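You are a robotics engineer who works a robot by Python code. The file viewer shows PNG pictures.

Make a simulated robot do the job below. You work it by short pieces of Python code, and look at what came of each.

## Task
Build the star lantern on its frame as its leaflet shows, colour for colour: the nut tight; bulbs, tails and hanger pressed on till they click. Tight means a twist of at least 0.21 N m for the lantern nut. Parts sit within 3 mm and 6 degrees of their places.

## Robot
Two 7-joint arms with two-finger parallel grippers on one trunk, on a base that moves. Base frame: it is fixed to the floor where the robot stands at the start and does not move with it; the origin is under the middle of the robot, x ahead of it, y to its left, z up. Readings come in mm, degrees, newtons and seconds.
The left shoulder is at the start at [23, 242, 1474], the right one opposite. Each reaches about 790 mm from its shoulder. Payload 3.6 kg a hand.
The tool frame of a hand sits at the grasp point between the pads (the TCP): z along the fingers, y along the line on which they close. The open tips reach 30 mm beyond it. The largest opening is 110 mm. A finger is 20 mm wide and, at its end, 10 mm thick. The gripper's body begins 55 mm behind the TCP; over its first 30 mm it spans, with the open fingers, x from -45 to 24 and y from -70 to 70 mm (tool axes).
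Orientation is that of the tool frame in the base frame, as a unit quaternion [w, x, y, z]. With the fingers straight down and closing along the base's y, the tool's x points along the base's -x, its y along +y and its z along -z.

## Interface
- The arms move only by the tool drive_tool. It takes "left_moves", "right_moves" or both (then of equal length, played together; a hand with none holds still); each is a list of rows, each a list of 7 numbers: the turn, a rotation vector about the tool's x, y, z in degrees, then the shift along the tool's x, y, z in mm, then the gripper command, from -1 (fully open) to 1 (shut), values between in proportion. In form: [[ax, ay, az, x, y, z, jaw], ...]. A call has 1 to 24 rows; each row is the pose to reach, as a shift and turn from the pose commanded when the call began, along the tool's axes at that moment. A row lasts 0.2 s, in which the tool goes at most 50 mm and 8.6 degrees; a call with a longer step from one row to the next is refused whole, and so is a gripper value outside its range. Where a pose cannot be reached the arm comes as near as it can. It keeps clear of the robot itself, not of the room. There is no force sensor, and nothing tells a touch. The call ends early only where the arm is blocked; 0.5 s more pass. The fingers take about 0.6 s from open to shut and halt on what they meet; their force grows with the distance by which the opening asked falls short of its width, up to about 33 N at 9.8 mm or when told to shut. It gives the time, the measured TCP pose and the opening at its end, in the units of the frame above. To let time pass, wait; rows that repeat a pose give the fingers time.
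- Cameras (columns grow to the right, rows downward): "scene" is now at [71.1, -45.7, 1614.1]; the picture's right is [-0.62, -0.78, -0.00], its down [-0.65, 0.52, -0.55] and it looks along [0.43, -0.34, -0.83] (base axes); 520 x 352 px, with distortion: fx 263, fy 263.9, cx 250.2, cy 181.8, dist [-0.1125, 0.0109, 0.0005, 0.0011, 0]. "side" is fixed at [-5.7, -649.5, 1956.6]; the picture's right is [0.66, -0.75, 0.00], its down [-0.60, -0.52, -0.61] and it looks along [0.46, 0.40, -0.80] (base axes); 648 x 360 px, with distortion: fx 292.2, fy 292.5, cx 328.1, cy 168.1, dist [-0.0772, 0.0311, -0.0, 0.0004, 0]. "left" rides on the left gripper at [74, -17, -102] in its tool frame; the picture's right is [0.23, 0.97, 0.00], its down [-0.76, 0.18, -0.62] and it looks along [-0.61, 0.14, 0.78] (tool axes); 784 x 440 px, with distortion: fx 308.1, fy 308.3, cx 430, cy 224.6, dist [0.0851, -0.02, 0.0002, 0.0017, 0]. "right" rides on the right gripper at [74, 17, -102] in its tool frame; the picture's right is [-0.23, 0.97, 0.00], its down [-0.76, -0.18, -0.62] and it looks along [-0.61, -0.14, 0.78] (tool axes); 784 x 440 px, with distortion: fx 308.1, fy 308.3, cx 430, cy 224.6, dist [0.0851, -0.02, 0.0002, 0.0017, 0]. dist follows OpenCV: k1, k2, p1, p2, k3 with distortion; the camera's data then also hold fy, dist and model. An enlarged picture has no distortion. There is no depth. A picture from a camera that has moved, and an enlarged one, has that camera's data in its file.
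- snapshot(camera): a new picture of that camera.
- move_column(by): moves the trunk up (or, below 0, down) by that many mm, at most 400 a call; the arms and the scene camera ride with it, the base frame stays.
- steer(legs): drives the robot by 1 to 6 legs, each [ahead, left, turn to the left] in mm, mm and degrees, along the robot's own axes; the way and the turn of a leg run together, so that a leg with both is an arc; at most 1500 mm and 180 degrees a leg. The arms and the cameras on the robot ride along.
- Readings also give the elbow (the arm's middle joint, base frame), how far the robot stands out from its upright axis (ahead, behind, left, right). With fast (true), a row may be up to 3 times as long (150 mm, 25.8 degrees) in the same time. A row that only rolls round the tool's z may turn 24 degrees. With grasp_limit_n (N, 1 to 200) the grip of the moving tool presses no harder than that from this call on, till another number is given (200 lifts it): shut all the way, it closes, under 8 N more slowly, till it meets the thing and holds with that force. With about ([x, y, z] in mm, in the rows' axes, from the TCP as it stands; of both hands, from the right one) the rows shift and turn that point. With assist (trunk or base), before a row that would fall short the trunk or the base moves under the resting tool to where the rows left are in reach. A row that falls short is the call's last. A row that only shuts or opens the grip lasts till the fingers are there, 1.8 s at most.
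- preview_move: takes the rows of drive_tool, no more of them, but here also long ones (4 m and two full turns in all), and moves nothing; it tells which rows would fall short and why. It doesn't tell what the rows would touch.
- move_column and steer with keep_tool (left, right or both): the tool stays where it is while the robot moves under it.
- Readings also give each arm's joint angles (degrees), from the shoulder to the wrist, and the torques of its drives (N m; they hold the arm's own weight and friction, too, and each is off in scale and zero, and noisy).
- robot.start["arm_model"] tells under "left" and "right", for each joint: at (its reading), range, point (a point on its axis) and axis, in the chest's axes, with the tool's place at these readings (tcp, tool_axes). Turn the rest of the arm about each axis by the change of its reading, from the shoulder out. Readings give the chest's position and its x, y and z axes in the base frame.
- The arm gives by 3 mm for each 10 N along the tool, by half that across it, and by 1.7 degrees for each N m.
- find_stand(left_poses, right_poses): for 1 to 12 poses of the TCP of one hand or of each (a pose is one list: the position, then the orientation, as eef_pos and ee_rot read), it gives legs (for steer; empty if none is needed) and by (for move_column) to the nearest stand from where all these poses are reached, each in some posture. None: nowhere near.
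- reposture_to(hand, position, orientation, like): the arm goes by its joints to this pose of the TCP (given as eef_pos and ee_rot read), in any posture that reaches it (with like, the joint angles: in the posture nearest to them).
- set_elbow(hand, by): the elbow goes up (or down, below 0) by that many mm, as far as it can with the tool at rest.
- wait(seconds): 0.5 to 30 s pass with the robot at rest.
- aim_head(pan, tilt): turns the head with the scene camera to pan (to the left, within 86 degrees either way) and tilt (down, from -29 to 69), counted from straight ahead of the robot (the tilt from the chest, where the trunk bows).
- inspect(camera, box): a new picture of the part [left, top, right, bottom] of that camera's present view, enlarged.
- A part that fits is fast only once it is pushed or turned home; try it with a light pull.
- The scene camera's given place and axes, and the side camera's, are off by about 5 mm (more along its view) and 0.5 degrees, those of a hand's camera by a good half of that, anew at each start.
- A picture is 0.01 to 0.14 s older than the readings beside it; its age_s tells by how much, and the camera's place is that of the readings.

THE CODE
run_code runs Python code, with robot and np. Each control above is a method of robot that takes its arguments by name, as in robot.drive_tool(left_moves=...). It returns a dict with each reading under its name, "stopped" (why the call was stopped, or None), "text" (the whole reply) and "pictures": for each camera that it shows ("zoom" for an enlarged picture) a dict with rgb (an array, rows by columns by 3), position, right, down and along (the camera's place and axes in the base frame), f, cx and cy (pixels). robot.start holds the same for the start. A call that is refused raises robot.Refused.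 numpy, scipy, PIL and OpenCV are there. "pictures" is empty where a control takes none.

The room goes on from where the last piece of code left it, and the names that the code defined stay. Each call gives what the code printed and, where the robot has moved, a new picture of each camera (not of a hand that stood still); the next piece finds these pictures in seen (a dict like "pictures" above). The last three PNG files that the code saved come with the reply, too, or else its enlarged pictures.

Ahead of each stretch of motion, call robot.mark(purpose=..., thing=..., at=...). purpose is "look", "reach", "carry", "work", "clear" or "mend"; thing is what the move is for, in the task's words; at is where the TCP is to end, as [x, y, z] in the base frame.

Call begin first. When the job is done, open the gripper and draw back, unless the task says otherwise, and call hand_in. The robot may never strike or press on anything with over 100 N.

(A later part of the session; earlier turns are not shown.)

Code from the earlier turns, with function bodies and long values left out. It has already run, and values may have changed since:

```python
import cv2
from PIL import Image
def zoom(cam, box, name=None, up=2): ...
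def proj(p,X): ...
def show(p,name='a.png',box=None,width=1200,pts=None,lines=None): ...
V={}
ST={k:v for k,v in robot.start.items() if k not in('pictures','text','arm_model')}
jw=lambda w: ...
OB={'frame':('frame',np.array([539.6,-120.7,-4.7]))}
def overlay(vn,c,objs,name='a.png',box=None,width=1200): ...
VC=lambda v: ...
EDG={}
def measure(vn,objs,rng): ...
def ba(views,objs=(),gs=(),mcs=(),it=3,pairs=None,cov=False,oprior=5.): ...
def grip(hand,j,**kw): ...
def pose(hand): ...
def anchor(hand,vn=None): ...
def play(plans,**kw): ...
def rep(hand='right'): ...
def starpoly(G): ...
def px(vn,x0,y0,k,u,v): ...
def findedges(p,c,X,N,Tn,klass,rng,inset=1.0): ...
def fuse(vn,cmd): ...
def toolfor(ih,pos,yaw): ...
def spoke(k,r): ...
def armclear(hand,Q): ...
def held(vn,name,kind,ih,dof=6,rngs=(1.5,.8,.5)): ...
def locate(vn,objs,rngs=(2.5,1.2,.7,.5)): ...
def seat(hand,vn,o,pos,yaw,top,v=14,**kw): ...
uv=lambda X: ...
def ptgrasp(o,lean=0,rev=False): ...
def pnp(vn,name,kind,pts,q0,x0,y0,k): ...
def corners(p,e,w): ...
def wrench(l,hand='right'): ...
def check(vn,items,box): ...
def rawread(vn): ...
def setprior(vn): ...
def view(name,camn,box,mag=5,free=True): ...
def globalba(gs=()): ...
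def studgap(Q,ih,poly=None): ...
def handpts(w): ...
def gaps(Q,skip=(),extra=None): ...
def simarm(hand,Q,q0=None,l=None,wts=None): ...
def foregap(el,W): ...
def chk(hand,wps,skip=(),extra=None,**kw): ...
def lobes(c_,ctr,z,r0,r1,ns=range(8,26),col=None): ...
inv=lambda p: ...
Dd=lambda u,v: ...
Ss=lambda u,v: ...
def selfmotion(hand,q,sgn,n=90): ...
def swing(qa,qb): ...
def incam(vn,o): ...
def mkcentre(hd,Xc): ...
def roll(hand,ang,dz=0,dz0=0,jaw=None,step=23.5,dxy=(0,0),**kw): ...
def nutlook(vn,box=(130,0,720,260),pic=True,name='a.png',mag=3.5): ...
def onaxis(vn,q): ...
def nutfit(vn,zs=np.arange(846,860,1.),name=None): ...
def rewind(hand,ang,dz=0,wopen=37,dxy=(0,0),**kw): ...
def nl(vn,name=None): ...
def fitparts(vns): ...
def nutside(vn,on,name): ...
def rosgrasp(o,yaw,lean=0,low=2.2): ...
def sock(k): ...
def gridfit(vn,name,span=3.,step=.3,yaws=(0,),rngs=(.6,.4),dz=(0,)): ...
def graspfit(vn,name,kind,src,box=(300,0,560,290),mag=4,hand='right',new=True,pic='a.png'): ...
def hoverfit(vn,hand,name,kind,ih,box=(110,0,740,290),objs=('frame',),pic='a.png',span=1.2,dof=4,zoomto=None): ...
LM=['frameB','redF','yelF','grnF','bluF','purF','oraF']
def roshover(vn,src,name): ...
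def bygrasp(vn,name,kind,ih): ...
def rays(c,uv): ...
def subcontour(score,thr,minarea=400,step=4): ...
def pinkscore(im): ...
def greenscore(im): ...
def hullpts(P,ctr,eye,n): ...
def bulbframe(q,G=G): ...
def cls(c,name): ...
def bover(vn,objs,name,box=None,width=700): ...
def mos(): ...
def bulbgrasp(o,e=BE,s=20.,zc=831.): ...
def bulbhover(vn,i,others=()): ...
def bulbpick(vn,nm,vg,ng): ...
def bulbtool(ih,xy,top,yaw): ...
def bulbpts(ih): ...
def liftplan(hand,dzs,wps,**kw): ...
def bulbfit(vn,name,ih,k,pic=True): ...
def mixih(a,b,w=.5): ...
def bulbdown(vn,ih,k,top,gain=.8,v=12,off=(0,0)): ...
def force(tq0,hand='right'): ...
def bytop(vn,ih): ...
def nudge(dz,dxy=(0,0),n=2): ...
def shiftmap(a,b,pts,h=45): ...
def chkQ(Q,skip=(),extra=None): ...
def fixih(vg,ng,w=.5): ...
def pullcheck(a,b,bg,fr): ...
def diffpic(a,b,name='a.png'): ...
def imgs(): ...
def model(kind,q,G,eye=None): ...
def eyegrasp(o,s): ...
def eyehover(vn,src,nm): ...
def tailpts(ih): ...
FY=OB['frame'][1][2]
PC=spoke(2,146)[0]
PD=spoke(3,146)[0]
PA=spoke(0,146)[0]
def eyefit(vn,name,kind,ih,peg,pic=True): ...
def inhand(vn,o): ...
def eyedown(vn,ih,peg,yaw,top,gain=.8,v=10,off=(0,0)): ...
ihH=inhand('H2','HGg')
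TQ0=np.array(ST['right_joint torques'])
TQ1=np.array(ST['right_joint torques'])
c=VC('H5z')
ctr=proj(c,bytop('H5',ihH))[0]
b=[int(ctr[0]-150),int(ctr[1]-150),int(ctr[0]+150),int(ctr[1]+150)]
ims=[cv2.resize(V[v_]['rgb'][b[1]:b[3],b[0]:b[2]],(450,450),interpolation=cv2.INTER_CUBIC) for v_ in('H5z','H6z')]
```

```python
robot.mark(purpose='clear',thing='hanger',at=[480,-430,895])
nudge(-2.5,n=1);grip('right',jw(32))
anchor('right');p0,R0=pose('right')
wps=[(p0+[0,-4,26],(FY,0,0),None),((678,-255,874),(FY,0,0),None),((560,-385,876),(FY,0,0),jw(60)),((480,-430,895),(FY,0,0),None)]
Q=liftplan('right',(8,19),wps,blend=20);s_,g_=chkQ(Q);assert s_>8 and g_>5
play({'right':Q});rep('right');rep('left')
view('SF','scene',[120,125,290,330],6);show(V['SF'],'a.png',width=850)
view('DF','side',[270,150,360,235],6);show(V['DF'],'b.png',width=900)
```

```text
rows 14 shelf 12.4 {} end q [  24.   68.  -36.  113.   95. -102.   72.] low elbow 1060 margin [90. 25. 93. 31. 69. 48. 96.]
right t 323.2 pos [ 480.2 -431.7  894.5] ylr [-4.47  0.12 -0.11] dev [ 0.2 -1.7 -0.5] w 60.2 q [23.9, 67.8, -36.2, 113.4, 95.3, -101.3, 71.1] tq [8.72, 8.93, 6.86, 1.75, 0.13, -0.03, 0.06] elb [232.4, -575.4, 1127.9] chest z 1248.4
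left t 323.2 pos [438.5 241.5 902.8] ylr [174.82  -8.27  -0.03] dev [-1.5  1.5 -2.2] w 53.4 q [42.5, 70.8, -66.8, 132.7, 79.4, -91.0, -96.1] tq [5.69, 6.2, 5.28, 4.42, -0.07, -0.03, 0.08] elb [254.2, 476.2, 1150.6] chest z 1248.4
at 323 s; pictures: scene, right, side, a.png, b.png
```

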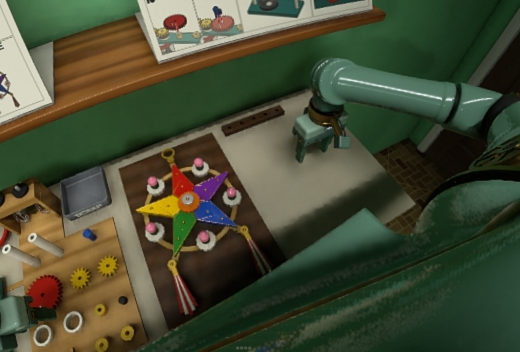

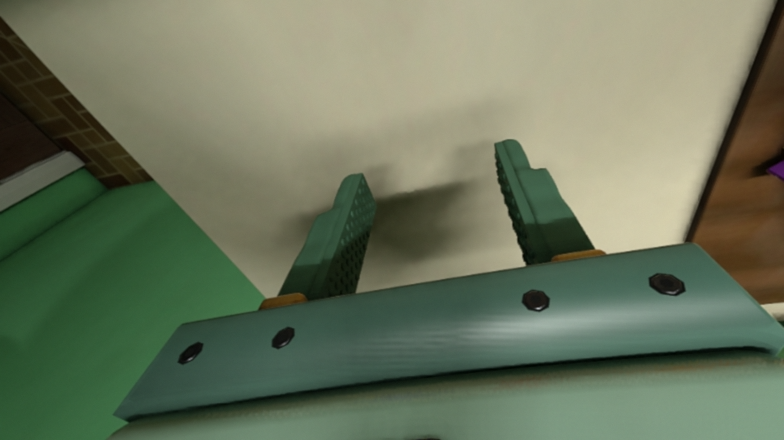

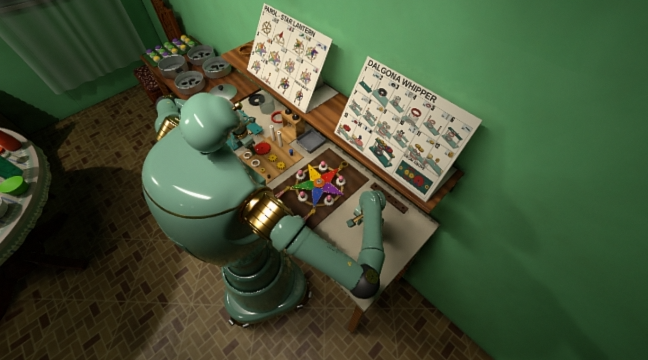

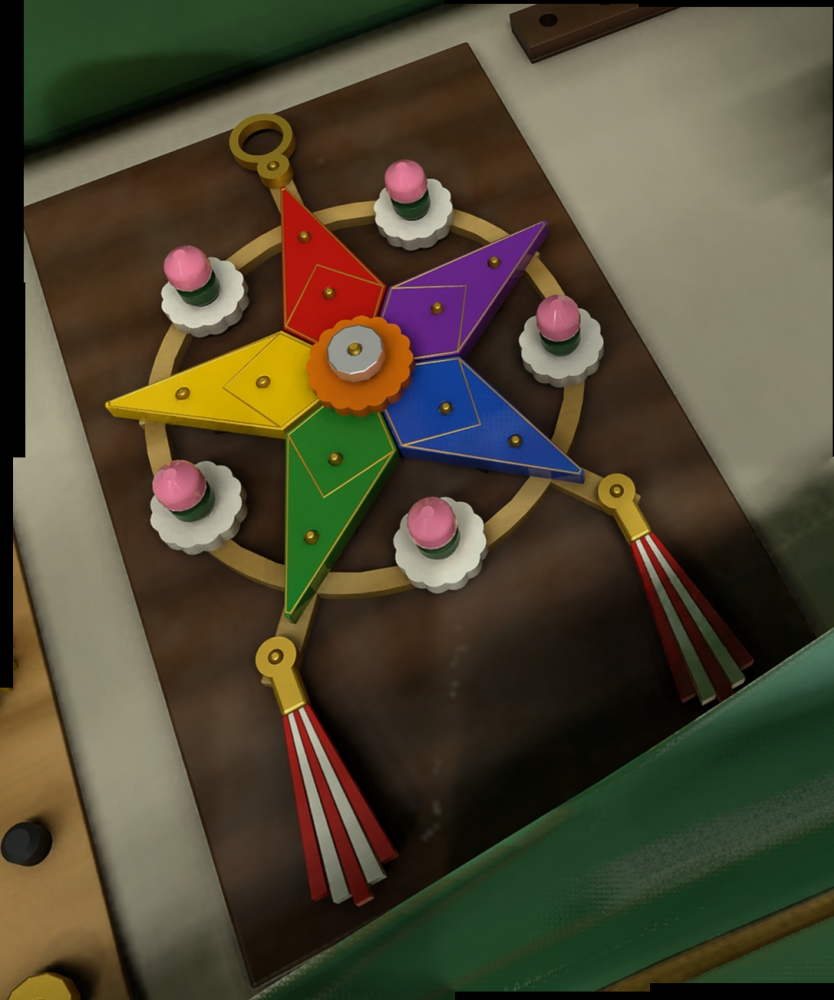

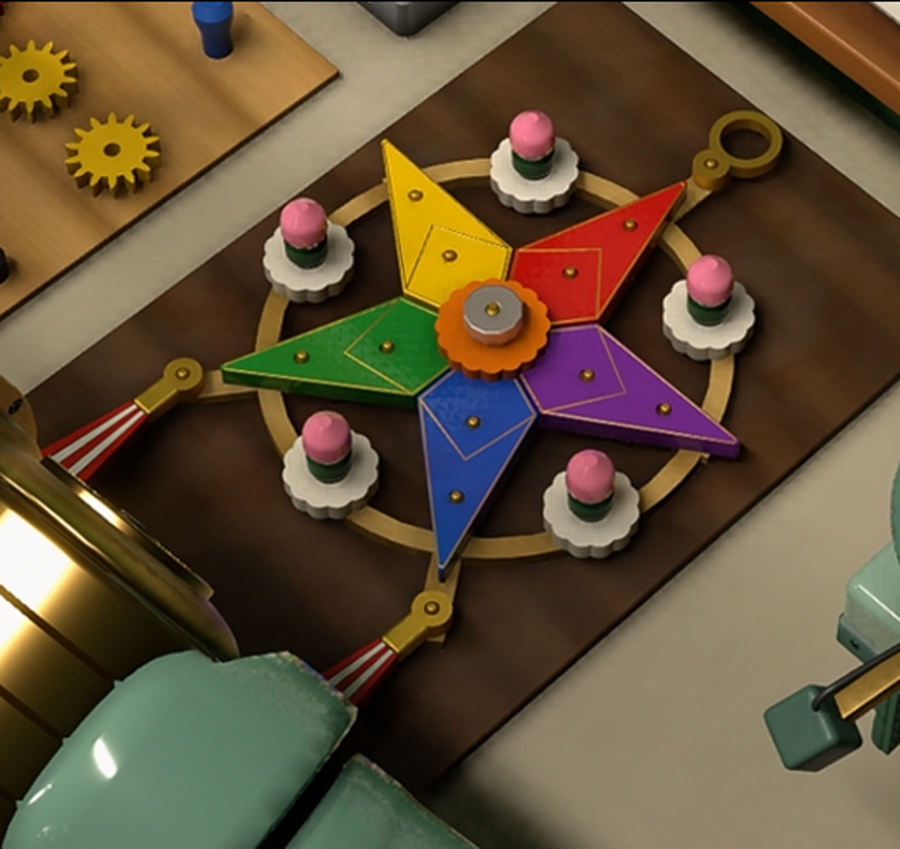

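```python
for vn in ('SF','DF'):
    locate(vn,LM,rngs=(4,2.5,1.5,1.,.7))
goal={}
for k in range(5):
    goal['Fr%d'%k]=('ros',np.r_[sock(k),FY,826.]);goal['Fb%d'%k]=('bulb',np.r_[sock(k),0,864.])
goal['FtC']=('tail',np.r_[PC,FY+180,826.,0,0]);goal['FtD']=('tail',np.r_[PD,FY+180,826.,0,0]);goal['Fh']=('hang',np.r_[PA,FY,826.])
for n,(kd,q) in goal.items():
    OB[n]=(kd,q.copy())
    for rng in (1.5,1.,.7):
        for vn in ('SF','DF'): measure(vn,[n],rng)
        ba([],[n],pairs=[(vn,n) for vn in('SF','DF') if (vn,n) in EDG],oprior=2.)
    print(n,'off its place',(OB[n][1]-q).round(2))
print({k:OB[k] for k in ('nL16','nL14')})
OB['Fn']=('nut',OB['nL16'][1].copy())
for rng in (1.2,.8,.6):
    for vn in ('SF','DF'): measure(vn,['Fn'],rng)
    ba([],['Fn'],pairs=[(vn,'Fn') for vn in('SF','DF') if (vn,'Fn') in EDG],oprior=3.)
print(OB['Fn'])
overlay('SF',VC('SF'),list(goal)+['Fn'],'a.png',width=850)
p=zoom('scene',[0,150,150,352]);show(p,'b.png',width=600)
```

```text
SF [ 0.52 -0.5   0.06 -0.07 -0.   -0.02] {'frameB': (223, 0.16), 'redF': (66, 0.19), 'yelF': (84, 0.13), 'grnF': (115, 0.11), 'bluF': (138, 0.05), 'purF': (120, 0.08), 'oraF': (80, 0.12)}
DF [-0.02 -0.02  0.05 -0.   -0.   -0.02] {'frameB': (163, 0.23), 'redF': (54, 0.24), 'yelF': (68, 0.19), 'grnF': (80, 0.19), 'bluF': (84, 0.4), 'purF': (112, 0.16), 'oraF': (78, 0.17)}
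Fr0 off its place [ 0.27 -0.24  0.54  0.37]
Fb0 off its place [-0.11  0.03 -1.95  0.1 ]
Fr1 off its place [ 0.46 -0.27 -0.06  0.36]
Fb1 off its place [ 0.22  0.1   1.07 -0.1 ]
Fr2 off its place [-0.14 -0.11  0.11  0.35]
Fb2 off its place [ 0.13 -0.03 -0.34  0.12]
Fr3 off its place [ 0.25 -0.18  0.1   0.27]
Fb3 off its place [0.02 0.04 0.17 0.3 ]
Fr4 off its place [ 0.08 -0.06 -0.02  0.46]
Fb4 off its place [ 0.02  0.01 -0.05  0.08]
FtC off its place [ 0.17  0.11  0.1  -0.15  0.36 -1.8 ]
FtD off its place [ 0.02  0.01  0.59  0.38  0.48 -0.38]
Fh off its place [ 0.16  0.01 -0.01 -0.1 ]
{'nL16': ('nut', array([ 540.95, -120.65,   10.27,  848.77])), 'nL14': ('nut', array([ 541.23, -121.18,   18.24,  849.63]))}
('nut', array([ 540.94, -121.23,   11.37,  848.97]))
at 323 s; pictures: a.png, b.png
```

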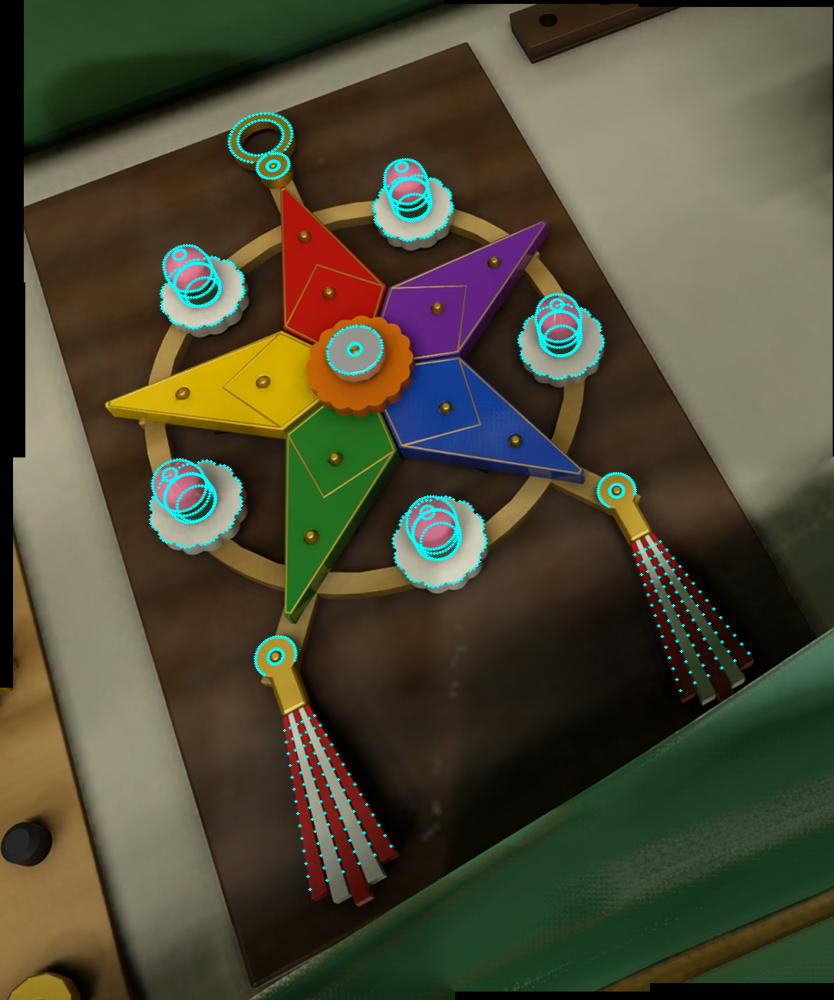

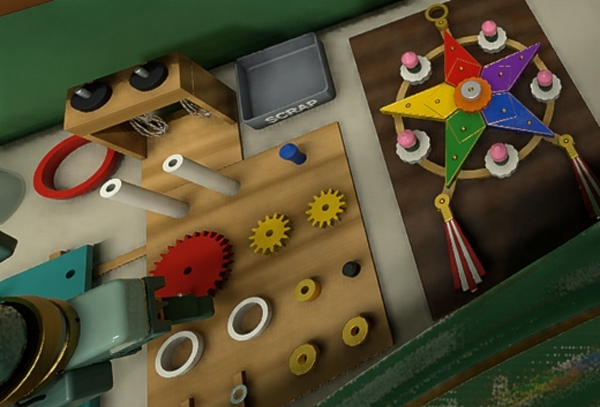

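Request:
hand_in()

```text
Handed in.
```

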